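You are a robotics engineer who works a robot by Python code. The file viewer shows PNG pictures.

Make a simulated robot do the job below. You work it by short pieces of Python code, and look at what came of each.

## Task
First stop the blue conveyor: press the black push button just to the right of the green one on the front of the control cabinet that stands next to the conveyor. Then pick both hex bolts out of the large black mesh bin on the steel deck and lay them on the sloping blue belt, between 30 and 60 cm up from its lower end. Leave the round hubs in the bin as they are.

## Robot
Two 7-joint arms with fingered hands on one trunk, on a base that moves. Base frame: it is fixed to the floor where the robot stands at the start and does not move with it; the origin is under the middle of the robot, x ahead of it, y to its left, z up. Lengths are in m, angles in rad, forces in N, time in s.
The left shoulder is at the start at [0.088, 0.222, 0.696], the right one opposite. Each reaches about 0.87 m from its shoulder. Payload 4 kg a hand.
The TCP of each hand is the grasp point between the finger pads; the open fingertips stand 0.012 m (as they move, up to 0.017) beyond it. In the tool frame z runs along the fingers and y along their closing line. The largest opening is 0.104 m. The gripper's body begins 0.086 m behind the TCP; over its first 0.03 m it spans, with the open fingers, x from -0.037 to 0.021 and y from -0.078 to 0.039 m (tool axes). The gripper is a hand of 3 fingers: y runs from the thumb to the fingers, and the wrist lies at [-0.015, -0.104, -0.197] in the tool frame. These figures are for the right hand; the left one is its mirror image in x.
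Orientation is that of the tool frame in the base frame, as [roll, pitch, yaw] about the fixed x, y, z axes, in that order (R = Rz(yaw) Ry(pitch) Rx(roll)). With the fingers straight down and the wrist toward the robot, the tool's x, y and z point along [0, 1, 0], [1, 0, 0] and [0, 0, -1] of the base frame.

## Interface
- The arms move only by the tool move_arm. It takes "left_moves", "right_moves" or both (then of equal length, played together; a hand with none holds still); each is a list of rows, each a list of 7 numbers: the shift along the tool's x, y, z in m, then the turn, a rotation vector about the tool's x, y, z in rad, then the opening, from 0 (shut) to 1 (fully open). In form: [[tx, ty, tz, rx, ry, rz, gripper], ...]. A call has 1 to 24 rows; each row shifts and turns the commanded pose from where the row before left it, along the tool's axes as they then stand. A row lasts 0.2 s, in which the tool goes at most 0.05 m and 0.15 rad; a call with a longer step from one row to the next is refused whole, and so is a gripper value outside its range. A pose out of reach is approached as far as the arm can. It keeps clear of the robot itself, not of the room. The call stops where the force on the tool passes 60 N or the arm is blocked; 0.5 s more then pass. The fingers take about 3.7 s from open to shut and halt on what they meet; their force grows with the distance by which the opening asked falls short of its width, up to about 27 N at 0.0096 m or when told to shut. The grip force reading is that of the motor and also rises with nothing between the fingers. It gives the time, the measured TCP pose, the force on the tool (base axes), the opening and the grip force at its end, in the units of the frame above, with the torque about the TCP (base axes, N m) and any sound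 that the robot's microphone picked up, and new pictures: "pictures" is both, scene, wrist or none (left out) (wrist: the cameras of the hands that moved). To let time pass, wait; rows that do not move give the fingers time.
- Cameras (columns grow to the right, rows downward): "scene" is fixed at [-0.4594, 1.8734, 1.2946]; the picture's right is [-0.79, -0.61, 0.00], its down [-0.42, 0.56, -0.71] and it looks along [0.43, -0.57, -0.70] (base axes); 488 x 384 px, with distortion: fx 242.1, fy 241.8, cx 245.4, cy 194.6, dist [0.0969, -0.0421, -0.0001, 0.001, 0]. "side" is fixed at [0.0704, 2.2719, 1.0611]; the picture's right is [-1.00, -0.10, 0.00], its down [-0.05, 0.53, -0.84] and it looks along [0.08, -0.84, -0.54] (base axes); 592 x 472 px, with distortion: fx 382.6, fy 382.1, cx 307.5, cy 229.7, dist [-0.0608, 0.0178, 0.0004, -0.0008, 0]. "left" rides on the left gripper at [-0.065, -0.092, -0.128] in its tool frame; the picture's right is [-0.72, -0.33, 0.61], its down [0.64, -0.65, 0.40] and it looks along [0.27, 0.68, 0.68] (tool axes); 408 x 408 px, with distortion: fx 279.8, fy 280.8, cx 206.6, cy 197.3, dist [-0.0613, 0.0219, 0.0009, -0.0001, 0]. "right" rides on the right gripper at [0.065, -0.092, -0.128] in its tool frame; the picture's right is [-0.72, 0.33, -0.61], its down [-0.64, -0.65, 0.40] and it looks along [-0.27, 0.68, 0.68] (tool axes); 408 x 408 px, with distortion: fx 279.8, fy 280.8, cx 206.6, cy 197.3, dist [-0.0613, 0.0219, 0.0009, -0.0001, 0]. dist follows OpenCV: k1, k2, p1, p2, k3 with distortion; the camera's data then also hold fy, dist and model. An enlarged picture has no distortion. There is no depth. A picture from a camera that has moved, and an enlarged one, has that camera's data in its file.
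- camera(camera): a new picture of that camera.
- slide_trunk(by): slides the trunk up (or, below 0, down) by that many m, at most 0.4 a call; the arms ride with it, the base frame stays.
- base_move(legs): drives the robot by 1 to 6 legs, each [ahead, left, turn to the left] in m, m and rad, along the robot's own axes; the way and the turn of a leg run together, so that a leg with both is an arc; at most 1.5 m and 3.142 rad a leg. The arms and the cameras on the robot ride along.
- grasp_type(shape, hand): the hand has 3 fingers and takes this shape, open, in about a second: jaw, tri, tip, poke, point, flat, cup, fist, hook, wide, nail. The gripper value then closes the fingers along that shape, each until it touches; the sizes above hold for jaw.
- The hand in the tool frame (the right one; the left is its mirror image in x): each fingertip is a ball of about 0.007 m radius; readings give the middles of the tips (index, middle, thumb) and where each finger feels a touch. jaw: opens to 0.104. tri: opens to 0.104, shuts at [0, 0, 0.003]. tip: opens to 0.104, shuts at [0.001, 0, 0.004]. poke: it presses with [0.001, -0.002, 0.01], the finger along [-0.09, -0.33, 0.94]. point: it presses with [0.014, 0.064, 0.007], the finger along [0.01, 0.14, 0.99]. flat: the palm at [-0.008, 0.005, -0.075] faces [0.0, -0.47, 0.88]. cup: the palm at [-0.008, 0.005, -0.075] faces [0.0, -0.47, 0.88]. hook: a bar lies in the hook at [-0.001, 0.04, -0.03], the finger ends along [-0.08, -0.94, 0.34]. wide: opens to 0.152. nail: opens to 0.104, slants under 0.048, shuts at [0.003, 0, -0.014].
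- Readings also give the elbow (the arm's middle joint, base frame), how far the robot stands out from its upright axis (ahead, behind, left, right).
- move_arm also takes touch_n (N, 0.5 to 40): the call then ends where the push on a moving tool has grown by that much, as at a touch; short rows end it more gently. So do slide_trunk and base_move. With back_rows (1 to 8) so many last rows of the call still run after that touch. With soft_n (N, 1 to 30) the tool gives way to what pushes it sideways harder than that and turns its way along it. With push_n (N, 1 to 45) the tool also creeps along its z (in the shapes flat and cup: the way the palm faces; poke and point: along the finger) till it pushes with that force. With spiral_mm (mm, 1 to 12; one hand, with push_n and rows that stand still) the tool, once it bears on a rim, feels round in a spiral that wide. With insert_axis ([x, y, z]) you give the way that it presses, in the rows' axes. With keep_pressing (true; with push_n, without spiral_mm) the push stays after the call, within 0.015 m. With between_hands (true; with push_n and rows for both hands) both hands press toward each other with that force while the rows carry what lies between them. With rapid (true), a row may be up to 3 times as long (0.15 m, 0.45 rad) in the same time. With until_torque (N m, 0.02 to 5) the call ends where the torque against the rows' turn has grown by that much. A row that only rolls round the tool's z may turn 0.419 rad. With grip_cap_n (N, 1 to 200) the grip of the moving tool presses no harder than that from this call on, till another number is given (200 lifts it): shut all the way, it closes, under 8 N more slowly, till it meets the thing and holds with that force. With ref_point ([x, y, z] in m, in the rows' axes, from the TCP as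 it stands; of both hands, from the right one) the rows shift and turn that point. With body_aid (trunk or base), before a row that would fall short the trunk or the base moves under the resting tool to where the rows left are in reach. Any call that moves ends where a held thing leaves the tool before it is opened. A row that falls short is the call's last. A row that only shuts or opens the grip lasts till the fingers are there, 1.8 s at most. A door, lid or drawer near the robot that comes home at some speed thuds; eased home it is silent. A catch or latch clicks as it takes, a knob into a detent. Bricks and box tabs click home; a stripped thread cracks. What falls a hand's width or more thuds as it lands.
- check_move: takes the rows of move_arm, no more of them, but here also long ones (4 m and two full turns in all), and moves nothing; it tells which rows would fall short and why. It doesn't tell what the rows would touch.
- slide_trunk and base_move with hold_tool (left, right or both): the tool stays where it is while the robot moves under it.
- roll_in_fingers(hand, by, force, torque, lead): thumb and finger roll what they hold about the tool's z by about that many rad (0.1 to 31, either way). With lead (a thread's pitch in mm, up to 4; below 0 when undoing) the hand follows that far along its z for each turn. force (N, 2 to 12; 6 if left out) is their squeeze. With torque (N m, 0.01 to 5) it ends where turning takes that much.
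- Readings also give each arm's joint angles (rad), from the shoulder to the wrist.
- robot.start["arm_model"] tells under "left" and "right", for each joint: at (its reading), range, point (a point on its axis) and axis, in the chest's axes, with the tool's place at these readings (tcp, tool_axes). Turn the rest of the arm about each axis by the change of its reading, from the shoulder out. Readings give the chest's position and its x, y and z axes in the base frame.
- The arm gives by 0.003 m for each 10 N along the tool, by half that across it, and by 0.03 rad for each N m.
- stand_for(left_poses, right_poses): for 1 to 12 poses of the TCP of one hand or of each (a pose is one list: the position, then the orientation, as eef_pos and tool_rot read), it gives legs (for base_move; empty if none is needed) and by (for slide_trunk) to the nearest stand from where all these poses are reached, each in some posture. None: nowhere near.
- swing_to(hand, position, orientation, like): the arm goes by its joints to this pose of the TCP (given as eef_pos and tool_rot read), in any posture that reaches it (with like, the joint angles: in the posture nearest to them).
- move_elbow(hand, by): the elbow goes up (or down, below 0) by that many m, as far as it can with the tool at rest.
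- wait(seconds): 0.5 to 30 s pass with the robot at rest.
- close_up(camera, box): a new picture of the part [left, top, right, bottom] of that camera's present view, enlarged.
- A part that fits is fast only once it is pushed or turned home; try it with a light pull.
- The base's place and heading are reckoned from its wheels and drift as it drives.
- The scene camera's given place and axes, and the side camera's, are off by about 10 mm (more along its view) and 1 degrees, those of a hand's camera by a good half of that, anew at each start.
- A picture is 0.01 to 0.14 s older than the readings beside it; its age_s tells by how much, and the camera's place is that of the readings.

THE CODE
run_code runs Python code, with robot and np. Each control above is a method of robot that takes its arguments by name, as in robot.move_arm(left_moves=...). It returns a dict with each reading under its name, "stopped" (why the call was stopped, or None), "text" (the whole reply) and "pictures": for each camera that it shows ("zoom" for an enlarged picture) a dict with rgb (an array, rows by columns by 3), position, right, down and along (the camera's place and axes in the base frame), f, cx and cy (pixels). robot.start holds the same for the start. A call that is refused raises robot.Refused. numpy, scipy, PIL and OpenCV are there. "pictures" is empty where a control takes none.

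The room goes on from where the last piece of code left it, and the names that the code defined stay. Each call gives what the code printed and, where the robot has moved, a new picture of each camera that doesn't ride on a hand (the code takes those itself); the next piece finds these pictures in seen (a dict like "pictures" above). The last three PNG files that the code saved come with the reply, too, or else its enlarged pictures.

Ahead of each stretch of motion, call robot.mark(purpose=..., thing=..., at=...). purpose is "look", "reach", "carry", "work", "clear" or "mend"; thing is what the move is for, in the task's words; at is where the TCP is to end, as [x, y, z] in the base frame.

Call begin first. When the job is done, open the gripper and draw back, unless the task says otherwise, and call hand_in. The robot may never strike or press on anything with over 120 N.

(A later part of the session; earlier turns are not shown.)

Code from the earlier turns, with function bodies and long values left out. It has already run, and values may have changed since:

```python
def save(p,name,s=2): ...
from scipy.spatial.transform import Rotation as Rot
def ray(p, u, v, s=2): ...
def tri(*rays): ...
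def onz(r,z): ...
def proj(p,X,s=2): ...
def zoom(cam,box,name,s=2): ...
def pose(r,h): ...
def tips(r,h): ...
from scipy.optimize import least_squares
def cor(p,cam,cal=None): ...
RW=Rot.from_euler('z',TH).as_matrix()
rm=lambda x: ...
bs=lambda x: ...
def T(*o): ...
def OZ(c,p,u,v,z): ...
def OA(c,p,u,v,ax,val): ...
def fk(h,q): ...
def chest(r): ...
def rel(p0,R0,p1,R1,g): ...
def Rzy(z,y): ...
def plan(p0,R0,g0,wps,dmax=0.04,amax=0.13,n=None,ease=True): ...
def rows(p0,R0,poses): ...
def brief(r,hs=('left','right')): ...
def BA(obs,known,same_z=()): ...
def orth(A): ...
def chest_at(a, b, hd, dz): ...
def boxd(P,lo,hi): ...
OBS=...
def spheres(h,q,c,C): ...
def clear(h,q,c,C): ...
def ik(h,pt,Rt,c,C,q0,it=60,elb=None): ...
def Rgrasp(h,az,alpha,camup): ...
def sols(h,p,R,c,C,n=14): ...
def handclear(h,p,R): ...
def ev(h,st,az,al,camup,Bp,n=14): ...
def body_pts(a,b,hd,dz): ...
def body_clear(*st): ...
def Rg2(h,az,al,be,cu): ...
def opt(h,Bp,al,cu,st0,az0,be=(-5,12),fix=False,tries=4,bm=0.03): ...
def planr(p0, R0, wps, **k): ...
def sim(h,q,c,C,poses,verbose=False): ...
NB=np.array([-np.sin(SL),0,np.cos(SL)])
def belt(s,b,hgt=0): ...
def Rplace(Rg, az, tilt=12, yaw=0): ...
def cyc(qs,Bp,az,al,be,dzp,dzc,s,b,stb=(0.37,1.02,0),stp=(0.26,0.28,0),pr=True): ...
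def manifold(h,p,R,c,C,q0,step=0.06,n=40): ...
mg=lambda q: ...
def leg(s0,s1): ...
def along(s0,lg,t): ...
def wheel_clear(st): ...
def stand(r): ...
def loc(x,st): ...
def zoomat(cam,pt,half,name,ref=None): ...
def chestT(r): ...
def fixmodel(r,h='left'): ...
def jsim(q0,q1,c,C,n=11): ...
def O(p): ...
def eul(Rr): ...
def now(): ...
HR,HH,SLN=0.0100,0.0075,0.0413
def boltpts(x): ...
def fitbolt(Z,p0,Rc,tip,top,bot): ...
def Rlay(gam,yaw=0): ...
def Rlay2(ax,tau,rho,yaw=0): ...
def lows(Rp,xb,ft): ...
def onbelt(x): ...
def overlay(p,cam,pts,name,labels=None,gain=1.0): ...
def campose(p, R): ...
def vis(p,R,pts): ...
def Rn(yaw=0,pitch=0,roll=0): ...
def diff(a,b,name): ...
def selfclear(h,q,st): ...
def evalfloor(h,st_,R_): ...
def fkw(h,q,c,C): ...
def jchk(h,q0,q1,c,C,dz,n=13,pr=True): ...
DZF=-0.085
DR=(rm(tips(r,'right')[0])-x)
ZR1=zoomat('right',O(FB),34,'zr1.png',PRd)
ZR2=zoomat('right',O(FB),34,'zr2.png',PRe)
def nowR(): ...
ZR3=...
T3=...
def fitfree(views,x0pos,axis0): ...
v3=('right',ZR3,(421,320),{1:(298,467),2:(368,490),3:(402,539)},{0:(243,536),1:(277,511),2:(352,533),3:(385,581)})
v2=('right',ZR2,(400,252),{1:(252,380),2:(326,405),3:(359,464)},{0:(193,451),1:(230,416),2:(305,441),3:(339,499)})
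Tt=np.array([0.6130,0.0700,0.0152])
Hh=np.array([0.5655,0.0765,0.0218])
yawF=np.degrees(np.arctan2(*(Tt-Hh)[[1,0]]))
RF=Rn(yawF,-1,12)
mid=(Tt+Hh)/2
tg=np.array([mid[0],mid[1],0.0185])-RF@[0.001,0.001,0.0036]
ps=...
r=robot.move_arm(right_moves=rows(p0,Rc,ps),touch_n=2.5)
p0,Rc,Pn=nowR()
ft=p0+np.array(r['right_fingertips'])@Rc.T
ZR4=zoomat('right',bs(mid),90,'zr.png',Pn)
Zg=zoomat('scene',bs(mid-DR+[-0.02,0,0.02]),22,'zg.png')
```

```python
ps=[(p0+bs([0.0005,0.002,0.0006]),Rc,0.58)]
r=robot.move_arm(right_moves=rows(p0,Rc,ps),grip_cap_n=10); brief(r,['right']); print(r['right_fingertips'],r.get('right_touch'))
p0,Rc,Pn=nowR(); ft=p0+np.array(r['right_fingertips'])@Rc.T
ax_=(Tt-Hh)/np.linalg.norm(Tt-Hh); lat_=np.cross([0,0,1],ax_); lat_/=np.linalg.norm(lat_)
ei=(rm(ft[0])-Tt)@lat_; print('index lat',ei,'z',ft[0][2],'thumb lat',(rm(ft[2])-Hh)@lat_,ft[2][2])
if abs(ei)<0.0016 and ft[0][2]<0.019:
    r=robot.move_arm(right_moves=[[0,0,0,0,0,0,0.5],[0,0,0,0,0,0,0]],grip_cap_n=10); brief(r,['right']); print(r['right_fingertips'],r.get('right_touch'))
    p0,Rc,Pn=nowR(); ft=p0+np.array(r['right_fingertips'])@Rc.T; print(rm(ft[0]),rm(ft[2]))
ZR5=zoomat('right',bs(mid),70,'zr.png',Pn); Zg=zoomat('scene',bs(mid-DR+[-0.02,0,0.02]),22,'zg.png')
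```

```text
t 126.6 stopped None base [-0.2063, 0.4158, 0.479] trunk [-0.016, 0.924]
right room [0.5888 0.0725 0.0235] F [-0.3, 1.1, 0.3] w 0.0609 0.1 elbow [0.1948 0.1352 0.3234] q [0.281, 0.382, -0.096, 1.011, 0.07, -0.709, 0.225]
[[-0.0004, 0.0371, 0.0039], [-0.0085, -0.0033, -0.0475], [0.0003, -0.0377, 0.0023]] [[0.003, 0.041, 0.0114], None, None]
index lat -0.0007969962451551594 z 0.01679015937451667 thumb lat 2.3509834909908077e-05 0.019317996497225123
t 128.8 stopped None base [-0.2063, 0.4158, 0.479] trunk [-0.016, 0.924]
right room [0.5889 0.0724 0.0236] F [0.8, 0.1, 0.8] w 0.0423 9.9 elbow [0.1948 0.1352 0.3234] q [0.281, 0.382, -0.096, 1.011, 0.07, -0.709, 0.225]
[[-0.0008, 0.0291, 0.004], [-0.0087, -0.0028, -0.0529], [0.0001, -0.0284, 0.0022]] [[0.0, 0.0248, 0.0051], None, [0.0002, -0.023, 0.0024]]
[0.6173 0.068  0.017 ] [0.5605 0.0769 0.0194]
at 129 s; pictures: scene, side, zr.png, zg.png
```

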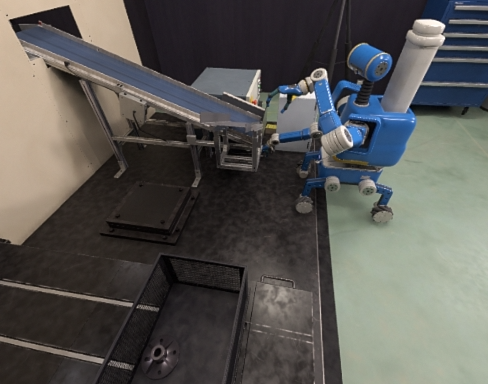

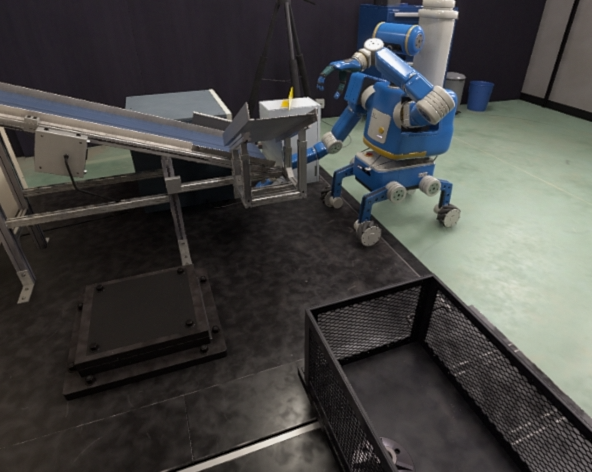

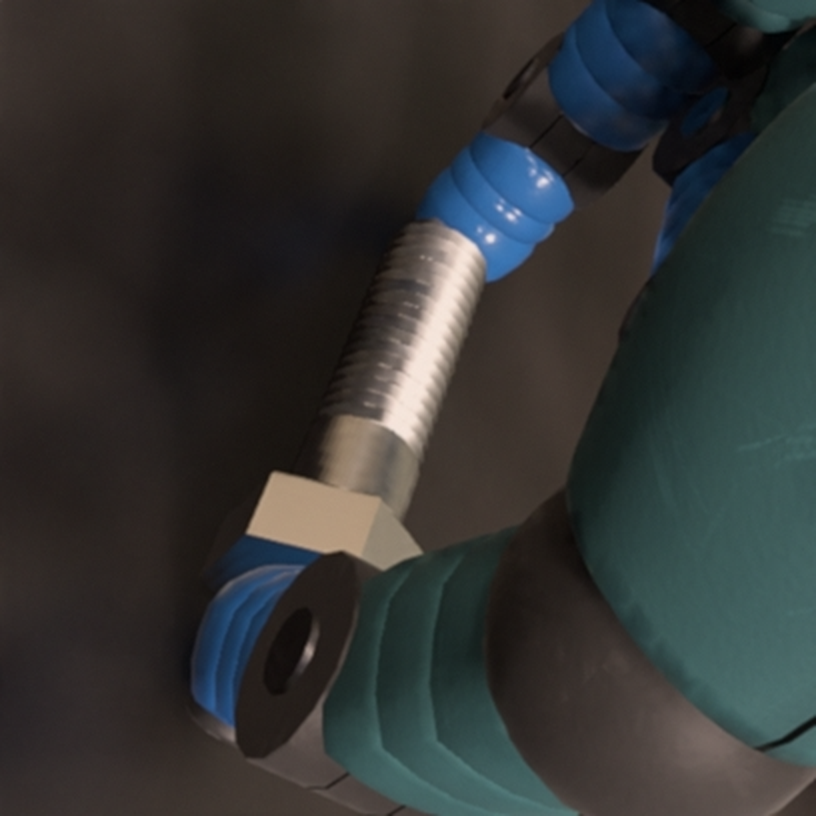

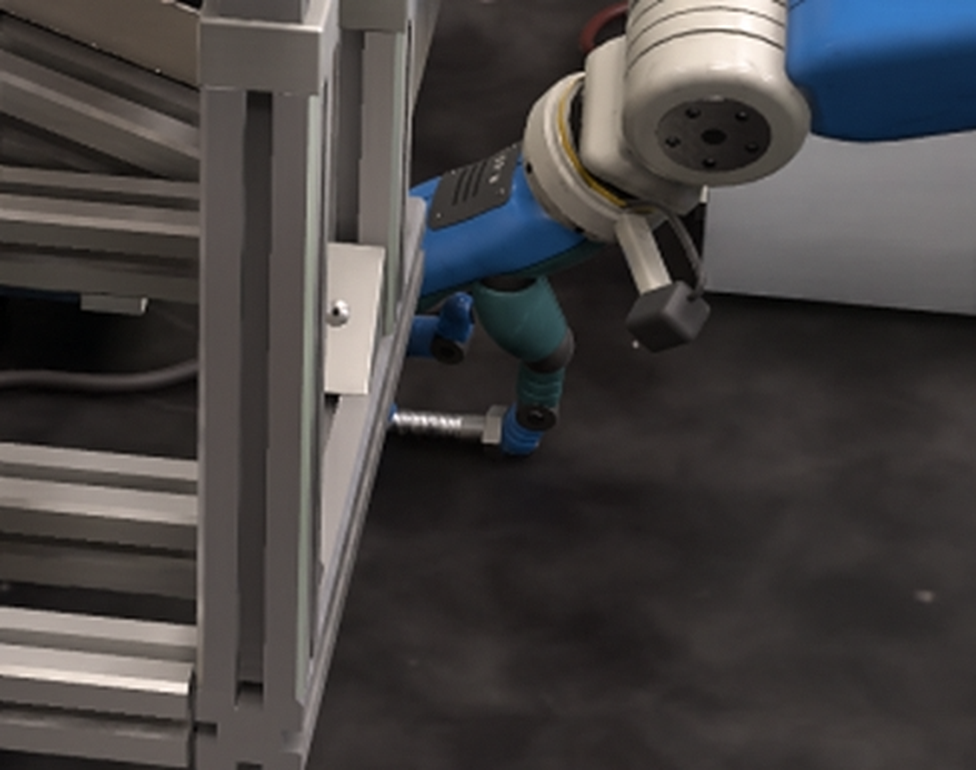

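```python
sA2,bA2=0.45,0.19
robot.mark(purpose='carry',thing='hex bolt picked up from the floor',at=[float(v) for v in O(belt(sA2,bA2,0.013))])
RFg=RW.T@Rc
ps=[(p0+[0,0,h],Rc,0) for h in (0.006,0.014,0.026)]
r=robot.move_arm(right_moves=rows(p0,Rc,ps)); brief(r,['right']); print(r['right_fingertips'],r.get('right_touch'))
if r['stopped'] is None and r['right_grip_width']>0.038:
    p0,Rc=pose(r,'right')
    ps=plan(p0,Rc,0,[(O([0.53,0.12,0.11]),Rc,0),(O([0.455,0.19,0.26]),Rc,0)],n=10)
    r=robot.move_arm(right_moves=rows(p0,Rc,ps)); brief(r,['right']); print(r['right_fingertips'],r.get('right_touch'))
p0,Rc,Pn=nowR(); ZR6=zoomat('right',p0+Rc@[0,0,0.005],70,'zr.png',Pn); Zg=zoomat('scene',p0-bs(DR),22,'zg.png')
c,C=chestT(r); qR=np.array(r['right_joint angles']); qL=np.array(r['left_joint angles'])
RP=Rn(0,18.5,12)
for up in (0.29,0.31):
    c3=c+[0,0,up]; dz=DZF+up; STQ=(0.26,0.40,0)
    pst=rm(p0)-DR+[0,0,up]; car=np.array([0.74,0.28,0.62])
    q=qR; ws=[]
    for p,R in planr(pst,RW.T@Rc,[(np.array([0.55,0.22,0.60]),Rn(-5,5,12)),(car,RP)]):
        q,e=ik('right',p,R,c3,C,q); ws.append(jchk('right',q,q,c3,C,0,1,False))
    print(up,q.round(2),min(ws),e)
    s0=(c[0]+0.0085,c[1],0)
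    print(min(jchk('right',q,q,*chest_at(*(np.array(s0)*(1-t)+np.array(STQ)*t),dz),0,1,False) for t in np.linspace(0,1,10)),min(jchk('left',qL,qL,*chest_at(*(np.array(s0)*(1-t)+np.array(STQ)*t),dz),0,1,False) for t in np.linspace(0,1,10)))
    c4,C4=chest_at(*STQ,dz); pq,Rq=fkw('right',q,c4,C4); print(pq,sim('right',q,c4,C4,planr(pq,Rq,[(belt(sA2,bA2,0.013),RP)])))
```

```text
t 129.8 stopped None base [-0.2063, 0.4157, 0.479] trunk [-0.016, 0.924]
right room [0.5901 0.0742 0.048 ] F [0.0, -0.3, -0.9] w 0.0411 9.8 elbow [0.1861 0.1297 0.3222] q [0.255, 0.401, -0.087, 1.133, 0.087, -0.803, 0.216]
[[-0.0005, 0.0277, 0.0034], [-0.0087, -0.0018, -0.0575], [0.0001, -0.0284, 0.0022]] [[-0.0001, 0.024, 0.0035], None, [-0.0002, -0.0223, 0.0026]]
t 132.2 stopped None base [-0.2064, 0.4157, 0.478] trunk [-0.016, 0.924]
right room [0.4354 0.1812 0.2588] F [0.7, 0.0, 0.2] w 0.041 10.1 elbow [0.0763 0.1275 0.2997] q [-0.082, 0.386, -0.099, 2.299, 0.007, -1.641, 0.297]
[[-0.0005, 0.0277, 0.0034], [-0.0093, -0.0013, -0.0599], [0.0001, -0.0284, 0.0022]] [[-0.0002, 0.0244, 0.0036], None, [-0.0002, -0.023, 0.0029]]
0.29 [ 0.57  0.28 -0.2   1.57 -0.1  -1.21  0.35] (0.087, 'endpl', 'tips') 1.91689769269735e-06
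(0.049, 'sidepl', 'elbow') (0.202, 'chN14', 'elbow')
[0.9741 0.1915 0.6068] (array([ 0.7133,  0.2316, -0.2185,  1.0578, -0.1594, -0.8254,  0.4297]), (0.038, 'conv11', 'knuck'), array([0.5715, 0.1398, 0.6724]), np.float64(3.559365891763904e-05))
0.31 [ 0.55  0.27 -0.21  1.55 -0.12 -1.16  0.36] (0.094, 'sidepl', 'tips') 1.8540581850789964e-06
(0.06, 'sign', 'elbow') (0.22, 'chN14', 'elbow')
[0.9738 0.1915 0.6068] (array([ 0.7111,  0.2192, -0.2221,  0.9991, -0.1873, -0.7698,  0.4568]), (0.038, 'conv11', 'knuck'), array([0.5707, 0.1436, 0.6909]), np.float64(4.621122823417859e-05))
at 132 s; pictures: scene, side, zr.png, zg.png
```

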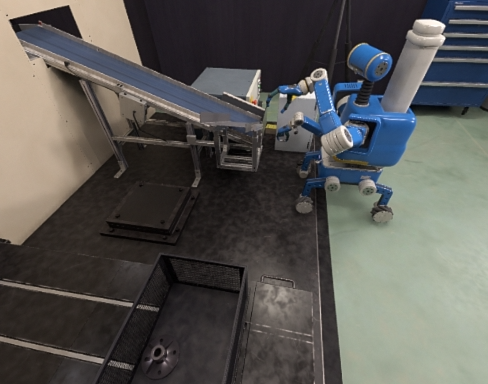

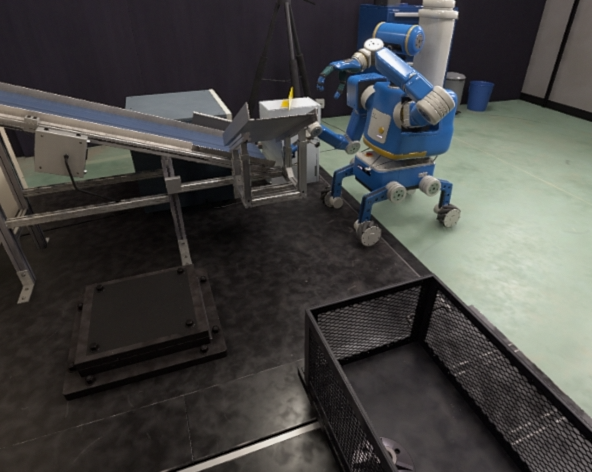

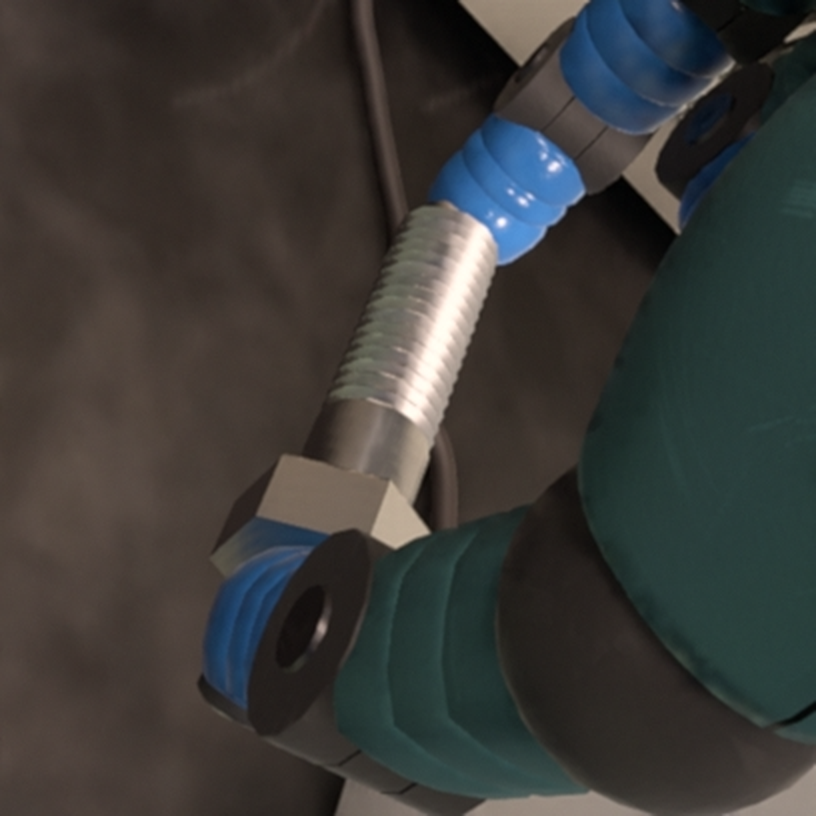

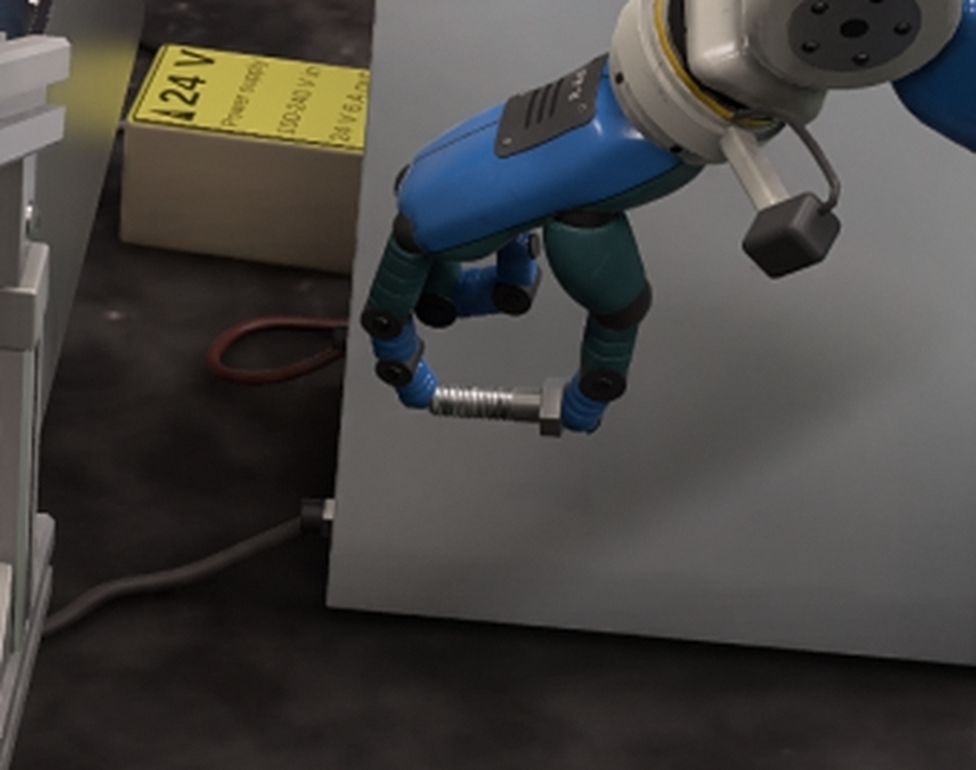

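```python
import inspect
print(OBS)
c1=robot.camera(camera='scene'); c2=robot.camera(camera='side')
save(c1['pictures']['scene'],'scene.png'); save(c2['pictures']['side'],'side.png')
```

```text
{'near': ([0.508, 1.416, 0.17], [0.518, 2.1, 0.457]), 'far': ([0.848, 1.416, 0.17], [0.858, 2.1, 0.457]), 'end': ([0.508, 1.416, 0.17], [0.858, 1.426, 0.457]), 'hub': ([np.float64(0.7616958737294967), np.float64(1.6677121277946365), 0.2], [np.float64(0.8116958737294967), np.float64(1.7177121277946363), 0.265]), 'sidepl': ([0.6, 0.08, 0.3], [0.93, 0.105, 0.56]), 'endpl': ([0.597, 0.075, 0.33], [0.605, 0.46, 0.487]), 'cab': ([0.72, -0.52, 0], [1.25, 0.06, 0.535]), 'box': ([0.21, -0.22, 0], [0.52, -0.033, 0.5]), 'sign': ([0.41, -0.25, 0.5], [0.435, 0.04, 0.58]), 'bar0': ([0.58, 0.42, 0.33], [0.615, 0.501, 0.545]), 'bar1': ([0.58, 0.501, 0.33], [0.615, 0.582, 0.5850000000000001]), 'bar2': ([0.58, 0.582, 0.33], [0.615, 0.663, 0.625]), 'bar3': ([0.58, 0.663, 0.33], [0.615, 0.744, 0.665]), 'chF0': ([0.82, 0.313, 0.434288], [0.836, 0.352, 0.524288]), 'chN0': ([0.61, 0.313, 0.434288], [0.82, 0.352, 0.484288]), 'chF1': ([0.82, 0.352, 0.4533980000000001], [0.836, 0.39099999999999996, 0.543398]), 'chN1': ([0.61, 0.352, 0.4533980000000001], [0.82, 0.39099999999999996, 0.503398]), 'chF2': ([0.82, 0.391, 0.47250800000000004], [0.836, 0.43, 0.562508]), 'chN2': ([0.61, 0.391, 0.47250800000000004], [0.82, 0.43, 0.522508]), 'chF3': ([0.82, 0.43, 0.33], [0.836, 0.469, 0.581618]), 'chN3': ([0.61, 0.43, 0.33], [0.82, 0.469, 0.5416179999999999]), 'chF4': ([0.82, 0.469, 0.33], [0.836, 0.508, 0.600728]), 'chN4': ([0.61, 0.469, 0.33], [0.82, 0.508, 0.560728]), 'chF5': ([0.82, 0.508, 0.33], [0.836, 0.547, 0.619838]), 'chN5': ([0.61, 0.508, 0.33], [0.82, 0.547, 0.579838]), 'chF6': ([0.82, 0.5469999999999999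, 0.33], [0.836, 0.586, 0.638948]), 'chN6': ([0.61, 0.5469999999999999, 0.33], [0.82, 0.586, 0.5989479999999999]), 'chF7': ([0.82, 0.5860000000000001, 0.33], [0.836, 0.6250000000000001, 0.658058]), 'chN7': ([0.61, 0.5860000000000001, 0.33], [0.82, 0.6250000000000001, 0.618058]), 'chF8': ([0.82, 0.625, 0.33], [0.836, 0.664, 0.677168]), 'chN8': ([0.61, 0.625, 0.33], [0.82, 0.664, 0.637168]), 'chF9': ([0.82, 0.6639999999999999, 0.33], [0.836, 0.703, 0.696278]), 'chN9': ([0.61, 0.6639999999999999, 0.33], [0.82, 0.703, 0.6562779999999999]), 'chF10': ([0.82, 0.7030000000000001, 0.625388], [0.836, 0.7420000000000001, 0.715388]), 'chN10': ([0.61, 0.7030000000000001, 0.625388], [0.82, 0.7420000000000001, 0.675388]), 'chF11': ([0.82, 0.742, 0.644498], [0.836, 0.781, 0.734498]), 'chN11': ([0.61, 0.742, 0.644498], [0.82, 0.781, 0.694498]), 'chF12': ([0.82, 0.7809999999999999, 0.6636080000000001], [0.836, 0.82, 0.7536080000000001]), 'chN12': ([0.61, 0.7809999999999999, 0.6636080000000001], [0.82, 0.82, 0.713608]), 'chF13': ([0.82, 0.8200000000000001, 0.682718], [0.836, 0.8590000000000001, 0.772718]), 'chN13': ([0.61, 0.8200000000000001, 0.682718], [0.82, 0.8590000000000001, 0.732718]), 'chF14': ([0.82, 0.859, 0.701828], [0.836, 0.898, 0.775]), 'chN14': ([0.61, 0.859, 0.701828], [0.82, 0.898, 0.7518279999999999]), 'conv0': ([0.625, 0.08, 0.28647799999999995], [0.665, 0.455, 0.371478]), 'conv1': ([0.665, 0.08, 0.300638], [0.7050000000000001, 0.455, 0.38563800000000004]), 'conv2': ([0.705, 0.08, 0.31479799999999997], [0.745, 0.455, 0.399798]), 'conv3': ([0.745, 0.08, 0.328958], [0.785, 0.455, 0.413958]), 'conv4': ([0.785, 0.08, 0.343118], [0.8250000000000001, 0.455, 0.428118]), 'conv5': ([0.825, 0.08, 0.35727799999999993], [0.865, 0.455, 0.44227799999999995]), 'conv6': ([0.865, 0.08, 0.371438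], [0.905, 0.455, 0.456438]), 'conv7': ([0.905, 0.08, 0.385598], [0.9450000000000001, 0.455, 0.470598]), 'conv8': ([0.9450000000000001, 0.08, 0.399758], [0.9850000000000001, 0.455, 0.484758]), 'conv9': ([0.985, 0.08, 0.41391799999999995], [1.025, 0.455, 0.498918]), 'conv10': ([1.025, 0.08, 0.4280779999999999], [1.065, 0.455, 0.5130779999999999]), 'conv11': ([1.065, 0.08, 0.44223799999999996], [1.105, 0.455, 0.527238]), 'conv12': ([1.105, 0.08, 0.456398], [1.145, 0.455, 0.541398]), 'conv13': ([1.145, 0.08, 0.470558], [1.185, 0.455, 0.555558])}
at 132 s; pictures: scene.png, side.png
```

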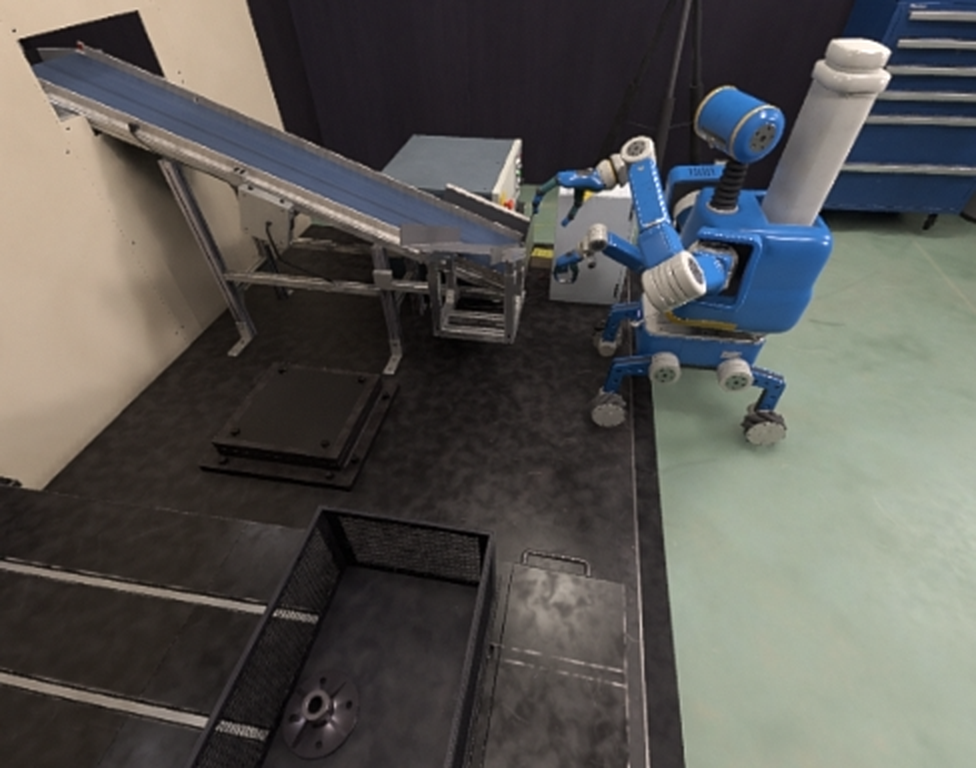

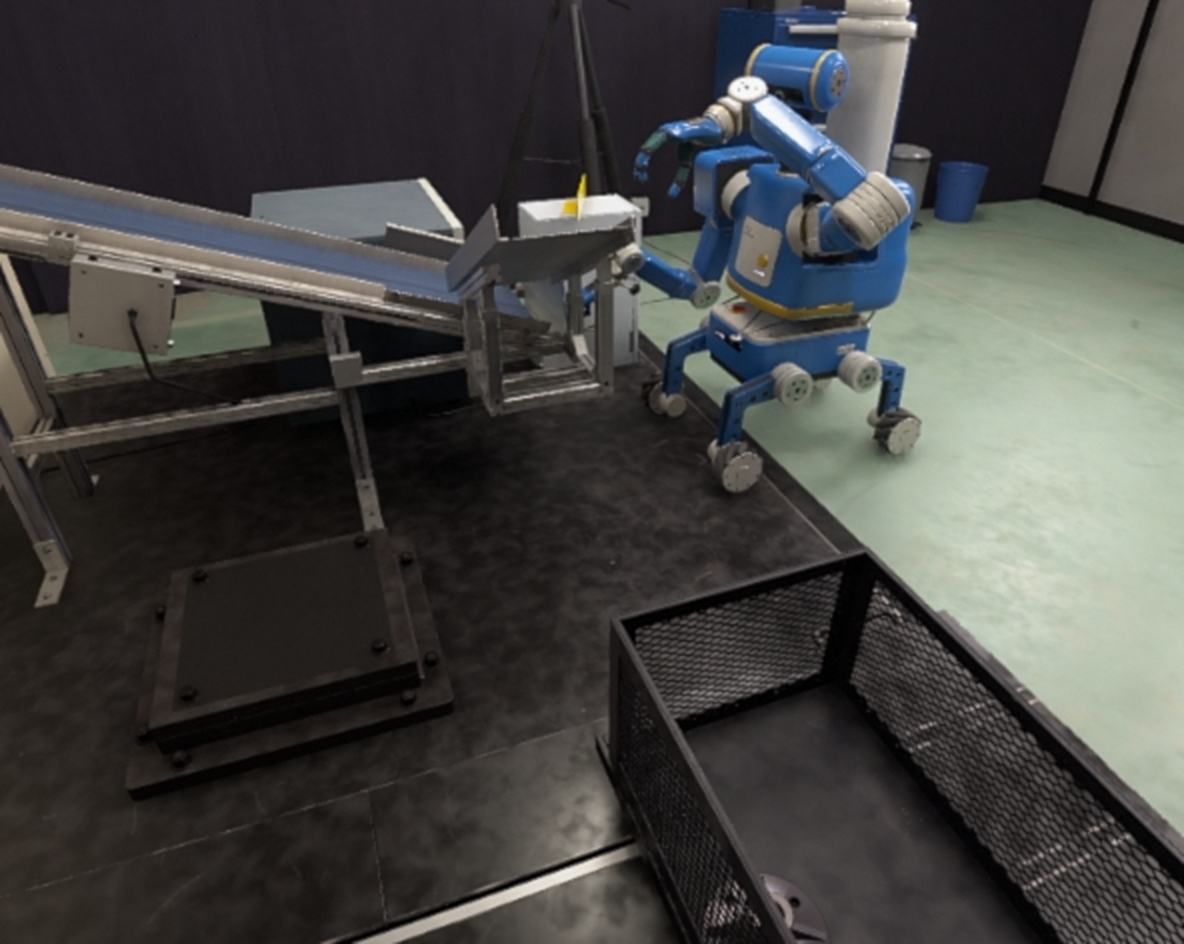

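```python
robot.mark(purpose='carry',thing='hex bolt',at=[float(x) for x in O(belt(sA2,bA2,0.013))])
print(sA2,bA2)
r=robot.slide_trunk(by=0.31); brief(r)
p0,Rc,PR=nowR(); print(rm(p0)-DR,eul(RW.T@Rc)); save(PR,'right.png')
pl,Rl,PL=now(); save(PL,'left.png'); print(rm(pl)-DR)
```

```text
0.45 0.19
t 136.3 stopped None base [-0.2064, 0.4157, 0.479] trunk [-0.326, 0.614]
left room [0.4833 0.6924 1.0553] F [1.3, -0.3, 0.0] w 0.0663 0.1 elbow [0.2291 0.956  1.0411] q [1.595, 1.461, -0.71, 2.236, 1.183, -1.669, 1.22]
right room [0.4344 0.1813 0.5677] F [-0.5, 0.2, -0.3] w 0.041 9.4 elbow [0.0821 0.1232 0.6111] q [-0.066, 0.393, -0.105, 2.281, 0.014, -1.637, 0.304]
[0.4543 0.1916 0.5688] [-3.1184981801561005, 0.2073413706451579, 1.9057695151627863]
[0.504  0.704  1.0548]
at 136 s; pictures: scene, side, right.png, left.png
```

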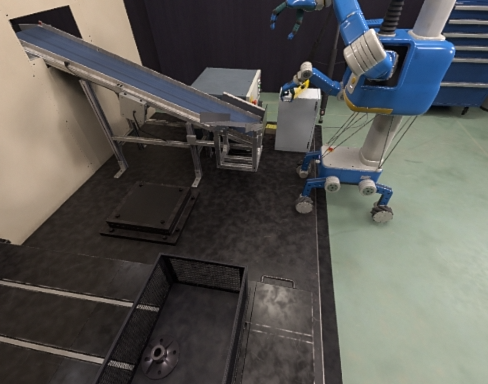

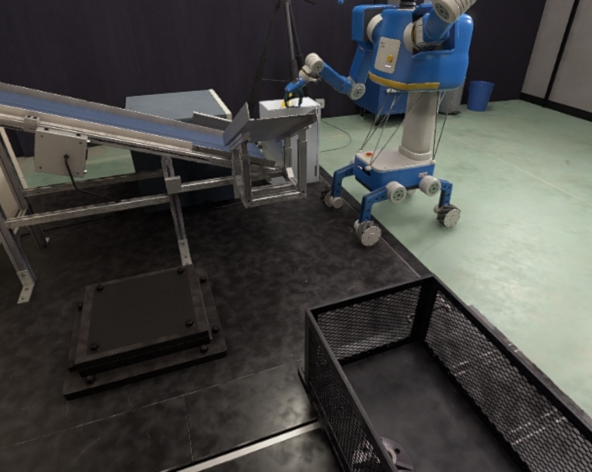

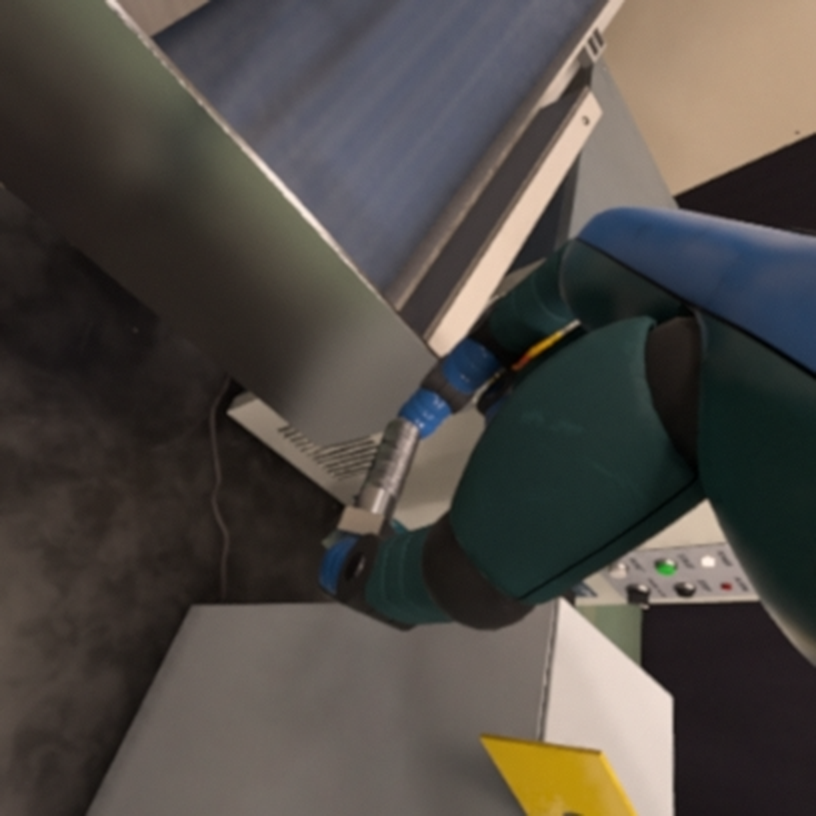

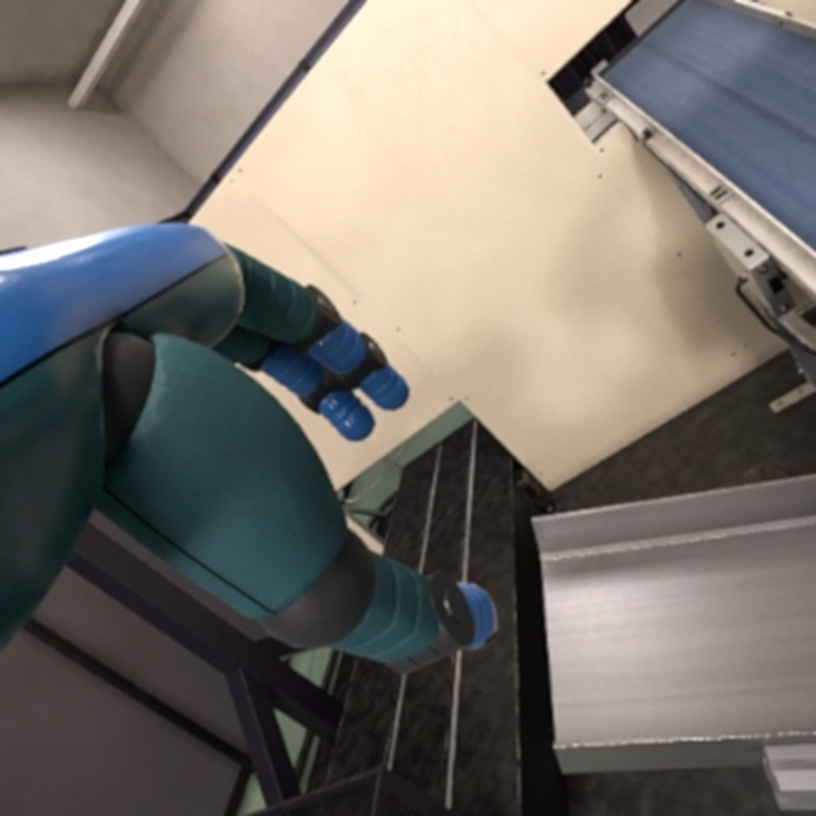

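```python
poses=plan(p0,Rc,0,[(O([0.55,0.22,0.60]),RW@Rn(-5,5,12),0),(O([0.74,0.28,0.62]),RW@RP,0)])
rw=rows(p0,Rc,poses); print(len(rw))
print(robot.check_move(right_moves=rw)['text'])
r=robot.move_arm(right_moves=rw); brief(r)
p0,Rc,PR=nowR(); print(rm(p0)-DR,eul(RW.T@Rc)); save(PR,'right.png')
```

```text
9
every row is in reach
right fingertips at the last pose, as now bent (base frame): [[0.55, 0.573, 0.627], [0.505, 0.555, 0.678], [0.501, 0.549, 0.61]]
t 138.5 stopped None base [-0.2064, 0.4157, 0.478] trunk [-0.326, 0.614]
left room [0.4844 0.6936 1.0565] F [0.2, 0.0, -0.1] w 0.0663 0.0 elbow [0.2269 0.9549 1.0418] q [1.599, 1.463, -0.709, 2.236, 1.187, -1.67, 1.218]
right room [0.719  0.267  0.6208] F [1.0, -0.5, -0.4] w 0.041 10.0 elbow [0.2817 0.1909 0.668 ] q [0.569, 0.262, -0.209, 1.477, -0.129, -1.124, 0.365]
[0.7412 0.2773 0.6198] [2.8091434434513998, 0.2007128947719461, 1.9627330569183814]
at 139 s; pictures: scene, side, right.png
```

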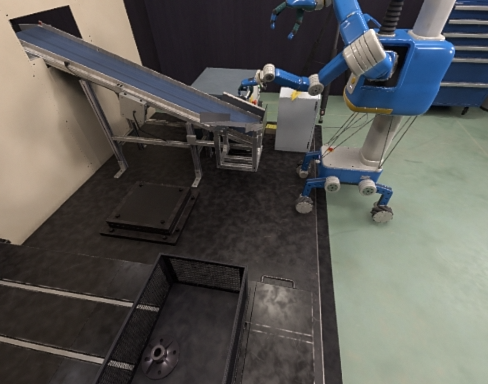

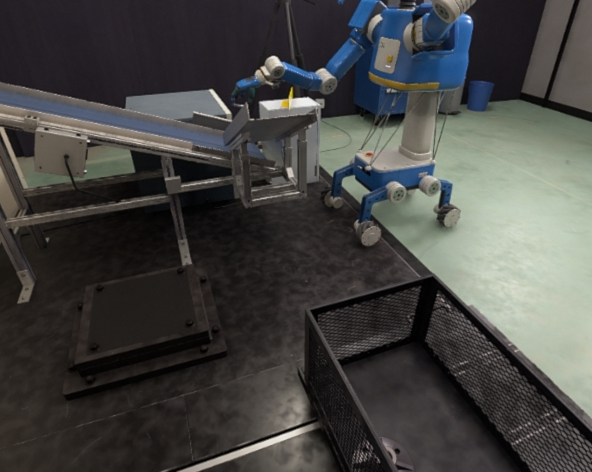

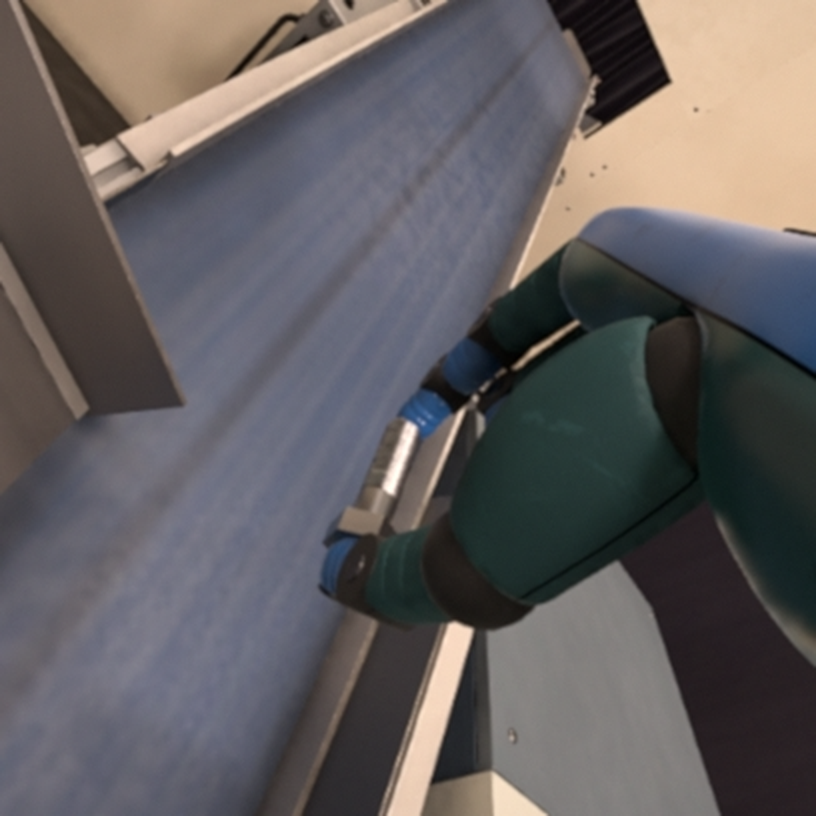

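```python
tg=(0.26+DR[0],0.40+DR[1],0)
L=leg(stand(r),tg); print(stand(r),L)
r=robot.base_move(legs=[L]); brief(r); print(stand(r))
p0,Rc,PR=nowR(); print(rm(p0)-DR,eul(RW.T@Rc)); save(PR,'right.png')
tp=tips(r,'right'); print([rm(t) for t in tp])
Z1=zoomat('side',bs(rm(p0)-DR),35,'z1.png'); Z2=zoomat('scene',bs(rm(p0)-DR),30,'z2.png')
```

```text
(np.float64(0.000769978675089524), np.float64(0.4641194427438264), np.float64(0.88738260725335)) [0.2380950725589746, -0.07570794105586973, -0.015487748221502673]
t 140.6 stopped None base [0.0343, 0.4571, 0.457] trunk [-0.326, 0.614]
left room [0.7275 0.612  1.0557] F [0.3, 0.1, -0.4] w 0.0663 0.2 elbow [0.4752 0.8788 1.0423] q [1.599, 1.463, -0.707, 2.236, 1.187, -1.67, 1.218]
right room [0.9544 0.181  0.621 ] F [0.0, -0.2, 0.1] w 0.041 10.3 elbow [0.5127 0.1118 0.6677] q [0.565, 0.262, -0.209, 1.482, -0.129, -1.122, 0.365]
(np.float64(0.23465326897544306), np.float64(0.39376991169861925), np.float64(-0.31582876252137665))
[0.9743 0.1921 0.6204] [2.8076726073994673, 0.19942123255230548, 1.9459135370800442]
[array([0.9817, 0.1792, 0.6268]), array([0.9339, 0.1848, 0.6779]), array([0.9282, 0.1811, 0.6099])]
at 141 s; pictures: scene, side, right.png, z1.png, z2.png
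```

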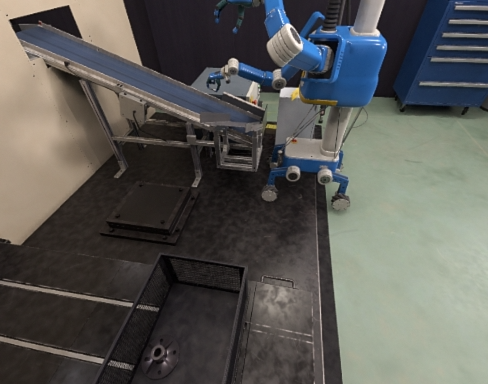

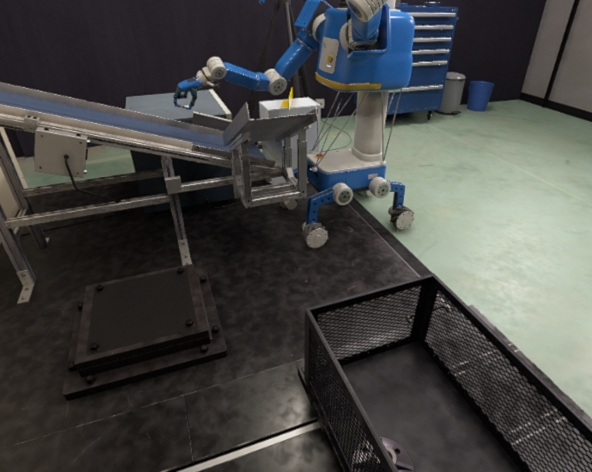

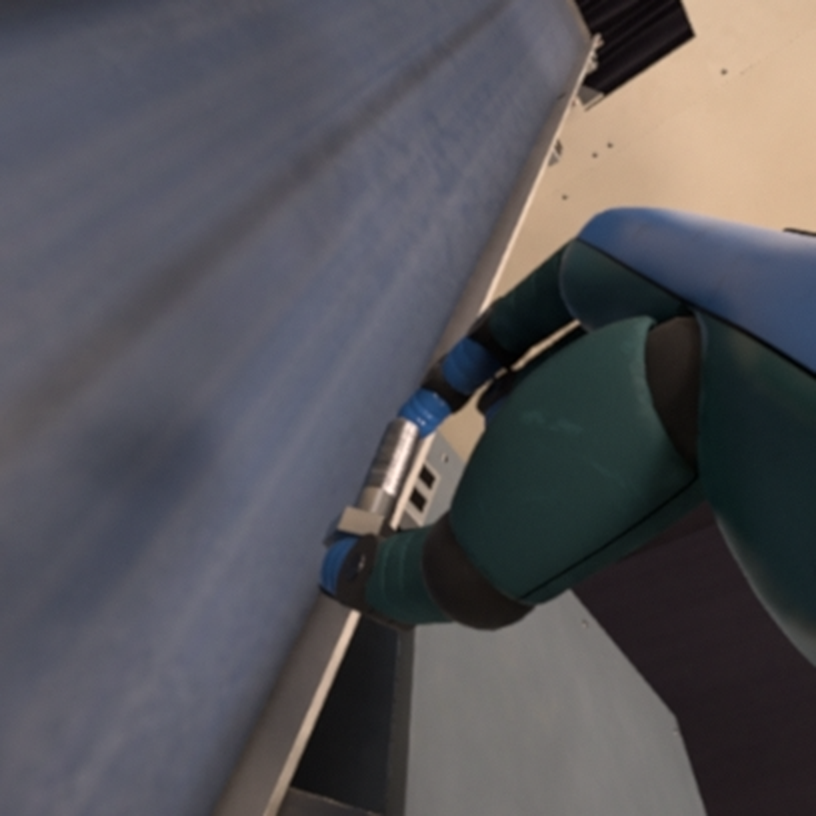

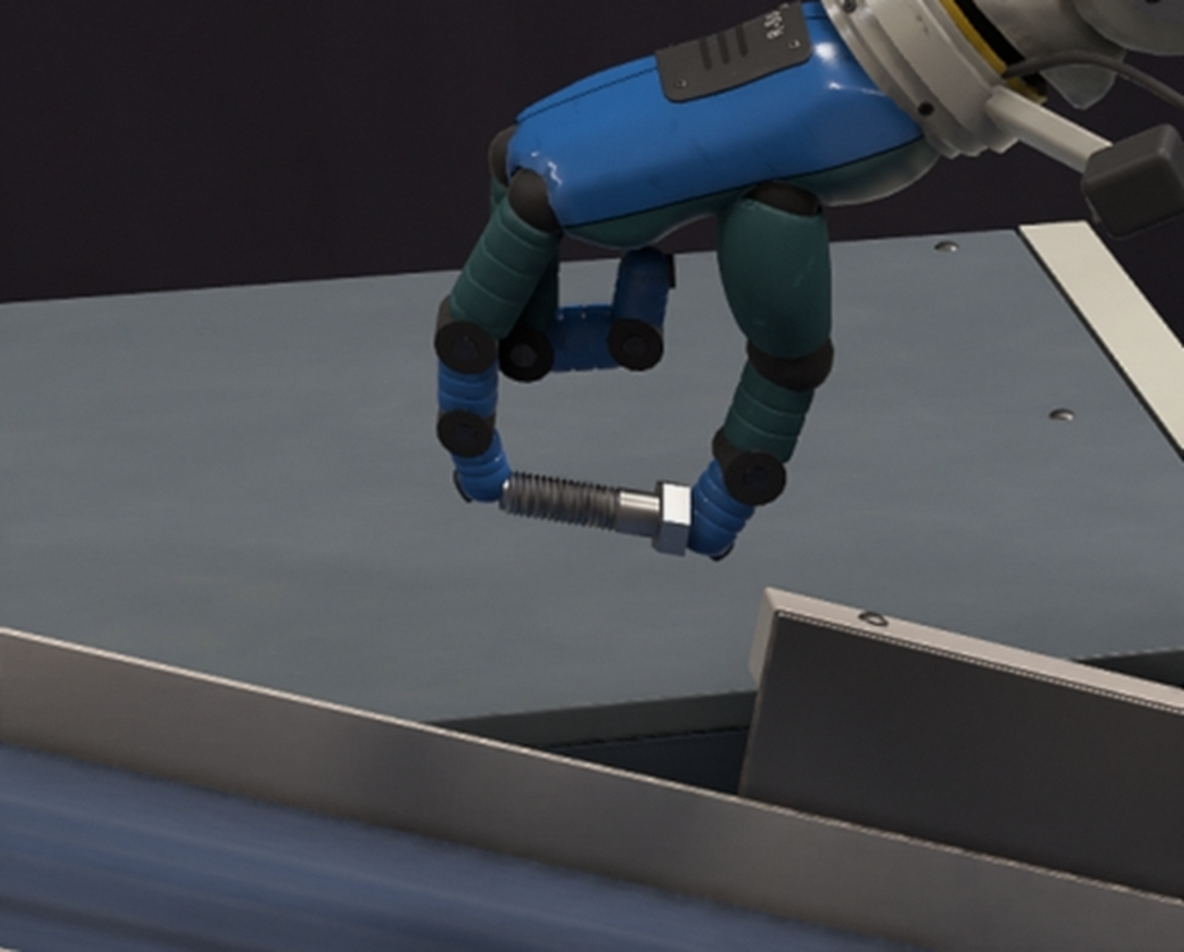

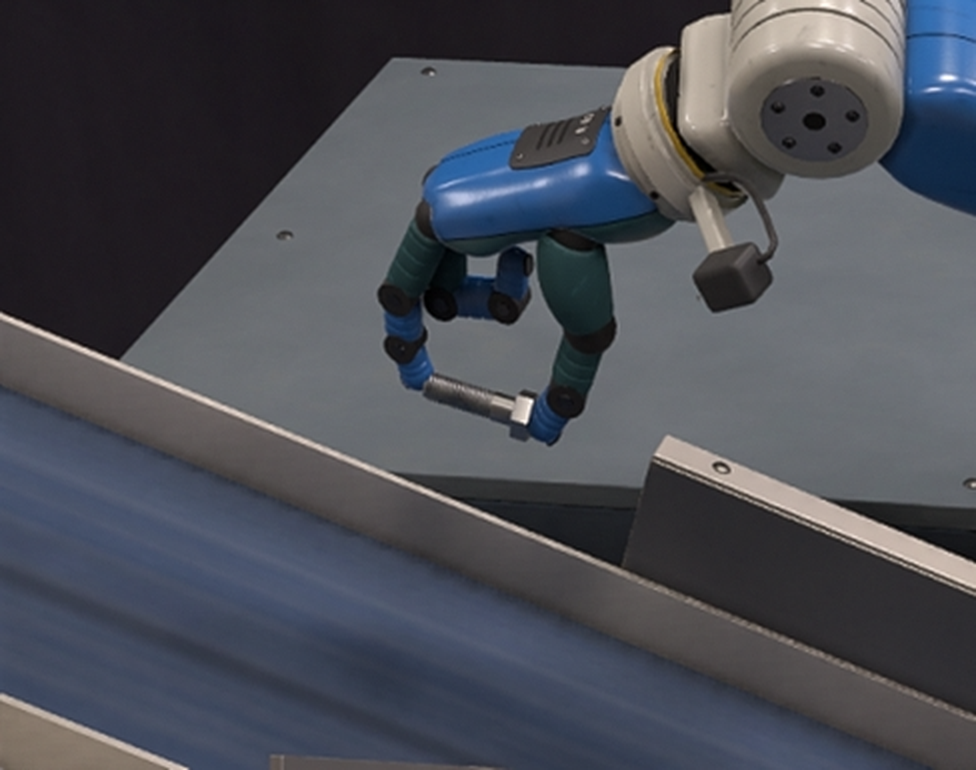

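```python
ti,e1=T(('side',Z1,486,479),('scene',Z2,416,371)); tt,e2=T(('side',Z1,711,531),('scene',Z2,545,427))
print(ti,e1,rm(tp[0])-ti); print(tt,e2,rm(tp[2])-tt)
bt,e3=T(('side',Z1,505,494),('scene',Z2,426,386)); bh,e4=T(('side',Z1,690,519),('scene',Z2,530,417))
print(bt,bh,e3,e4,np.linalg.norm(bt-bh))
d=(bt-bh)/np.linalg.norm(bt-bh); print('yaw',np.degrees(np.arctan2(d[1],d[0])),'elev',np.degrees(np.arcsin(d[2])))
ZR=zoom('right',[140,185,240,305],'zr.png')
```

```text
[1.0054 0.1988 0.6275] [0.0009, 0.0009] [-0.0237 -0.0196 -0.0007]
[0.9495 0.2006 0.6085] [0.0, 0.0] [-0.0213 -0.0195  0.0014]
[1.001  0.2011 0.623 ] [0.9548 0.2035 0.6132] [0.0001, 0.0001] [0.0004, 0.0004] 0.04731704176373747
yaw -3.047668884871515 elev 12.02340542178557
at 141 s; pictures: zr.png
```

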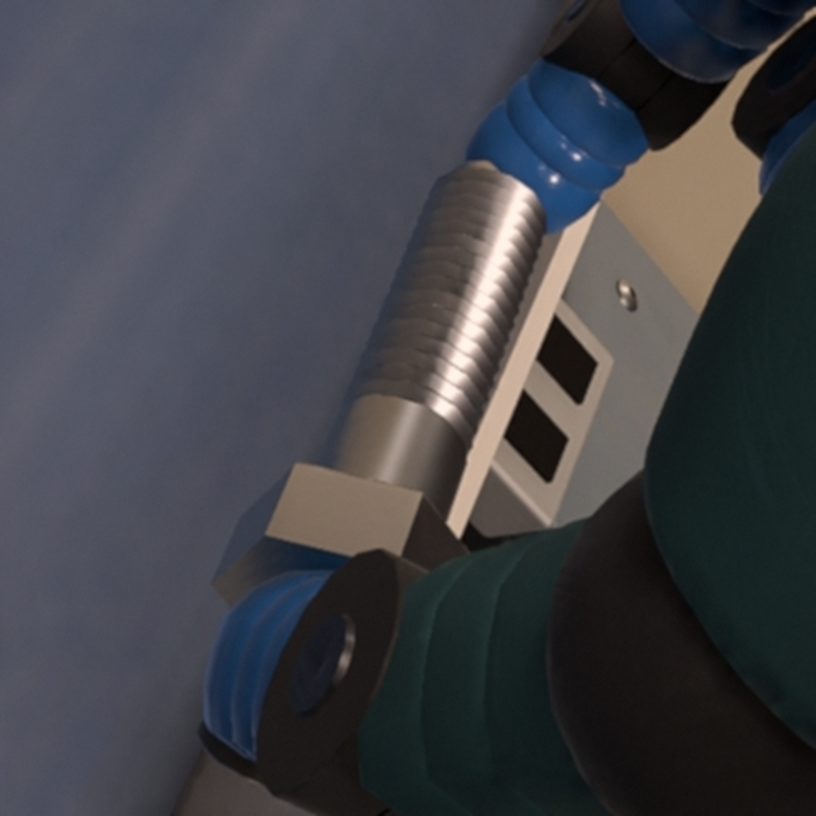

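```python
DR=np.array([-0.0225,-0.0195,0])
hc=O(bh+d*0.001); ax=bs(d)
def onpl(u,v,c,n):
    o,dd=ray(cor(ZR,'right'),u,v); t=(c-o)@n/(dd@n); return o+t*dd
for nm,off,pts in [('outer',0,[(213,583),(265,535),(401,556)]),('inner',0.0075,[(243,516),(295,463),(421,492)])]:
    X=[rm(onpl(u,v,hc+ax*off,ax))-DR for u,v in pts]
    for x in X: print(nm,(x-bh).round(4), 'b,h',round(x[1]-bh[1],4),round((x-bh)@NB,4))
    for i in range(2):
        e=X[i+1]-X[i]; print(' edge len',np.linalg.norm(e).round(4),'angle',np.degrees(np.arctan2(e@NB,-e[1])).round(1))
print(onbelt(rm(p0)-DR), onbelt(bh), onbelt(bt))
```

```text
outer [ 0.0043  0.0045 -0.0144] b,h 0.0045 -0.015
outer [ 0.0027  0.0078 -0.0057] b,h 0.0078 -0.0063
outer [0.0003 0.002  0.0038] b,h 0.002 0.0035
 edge len 0.0094 angle 110.9
 edge len 0.0114 angle 59.2
inner [ 0.0117  0.0038 -0.0133] b,h 0.0038 -0.0165
inner [ 0.01    0.0076 -0.0042] b,h 0.0076 -0.0073
inner [0.0079 0.0009 0.0041] b,h 0.0009 0.0012
 edge len 0.01 angle 112.2
 edge len 0.0108 angle 52.1
[0.4165 0.2019 0.1241] [0.3939 0.2035 0.1244] [0.4408 0.2011 0.1183]
at 141 s; pictures: none, as the robot has not moved
```

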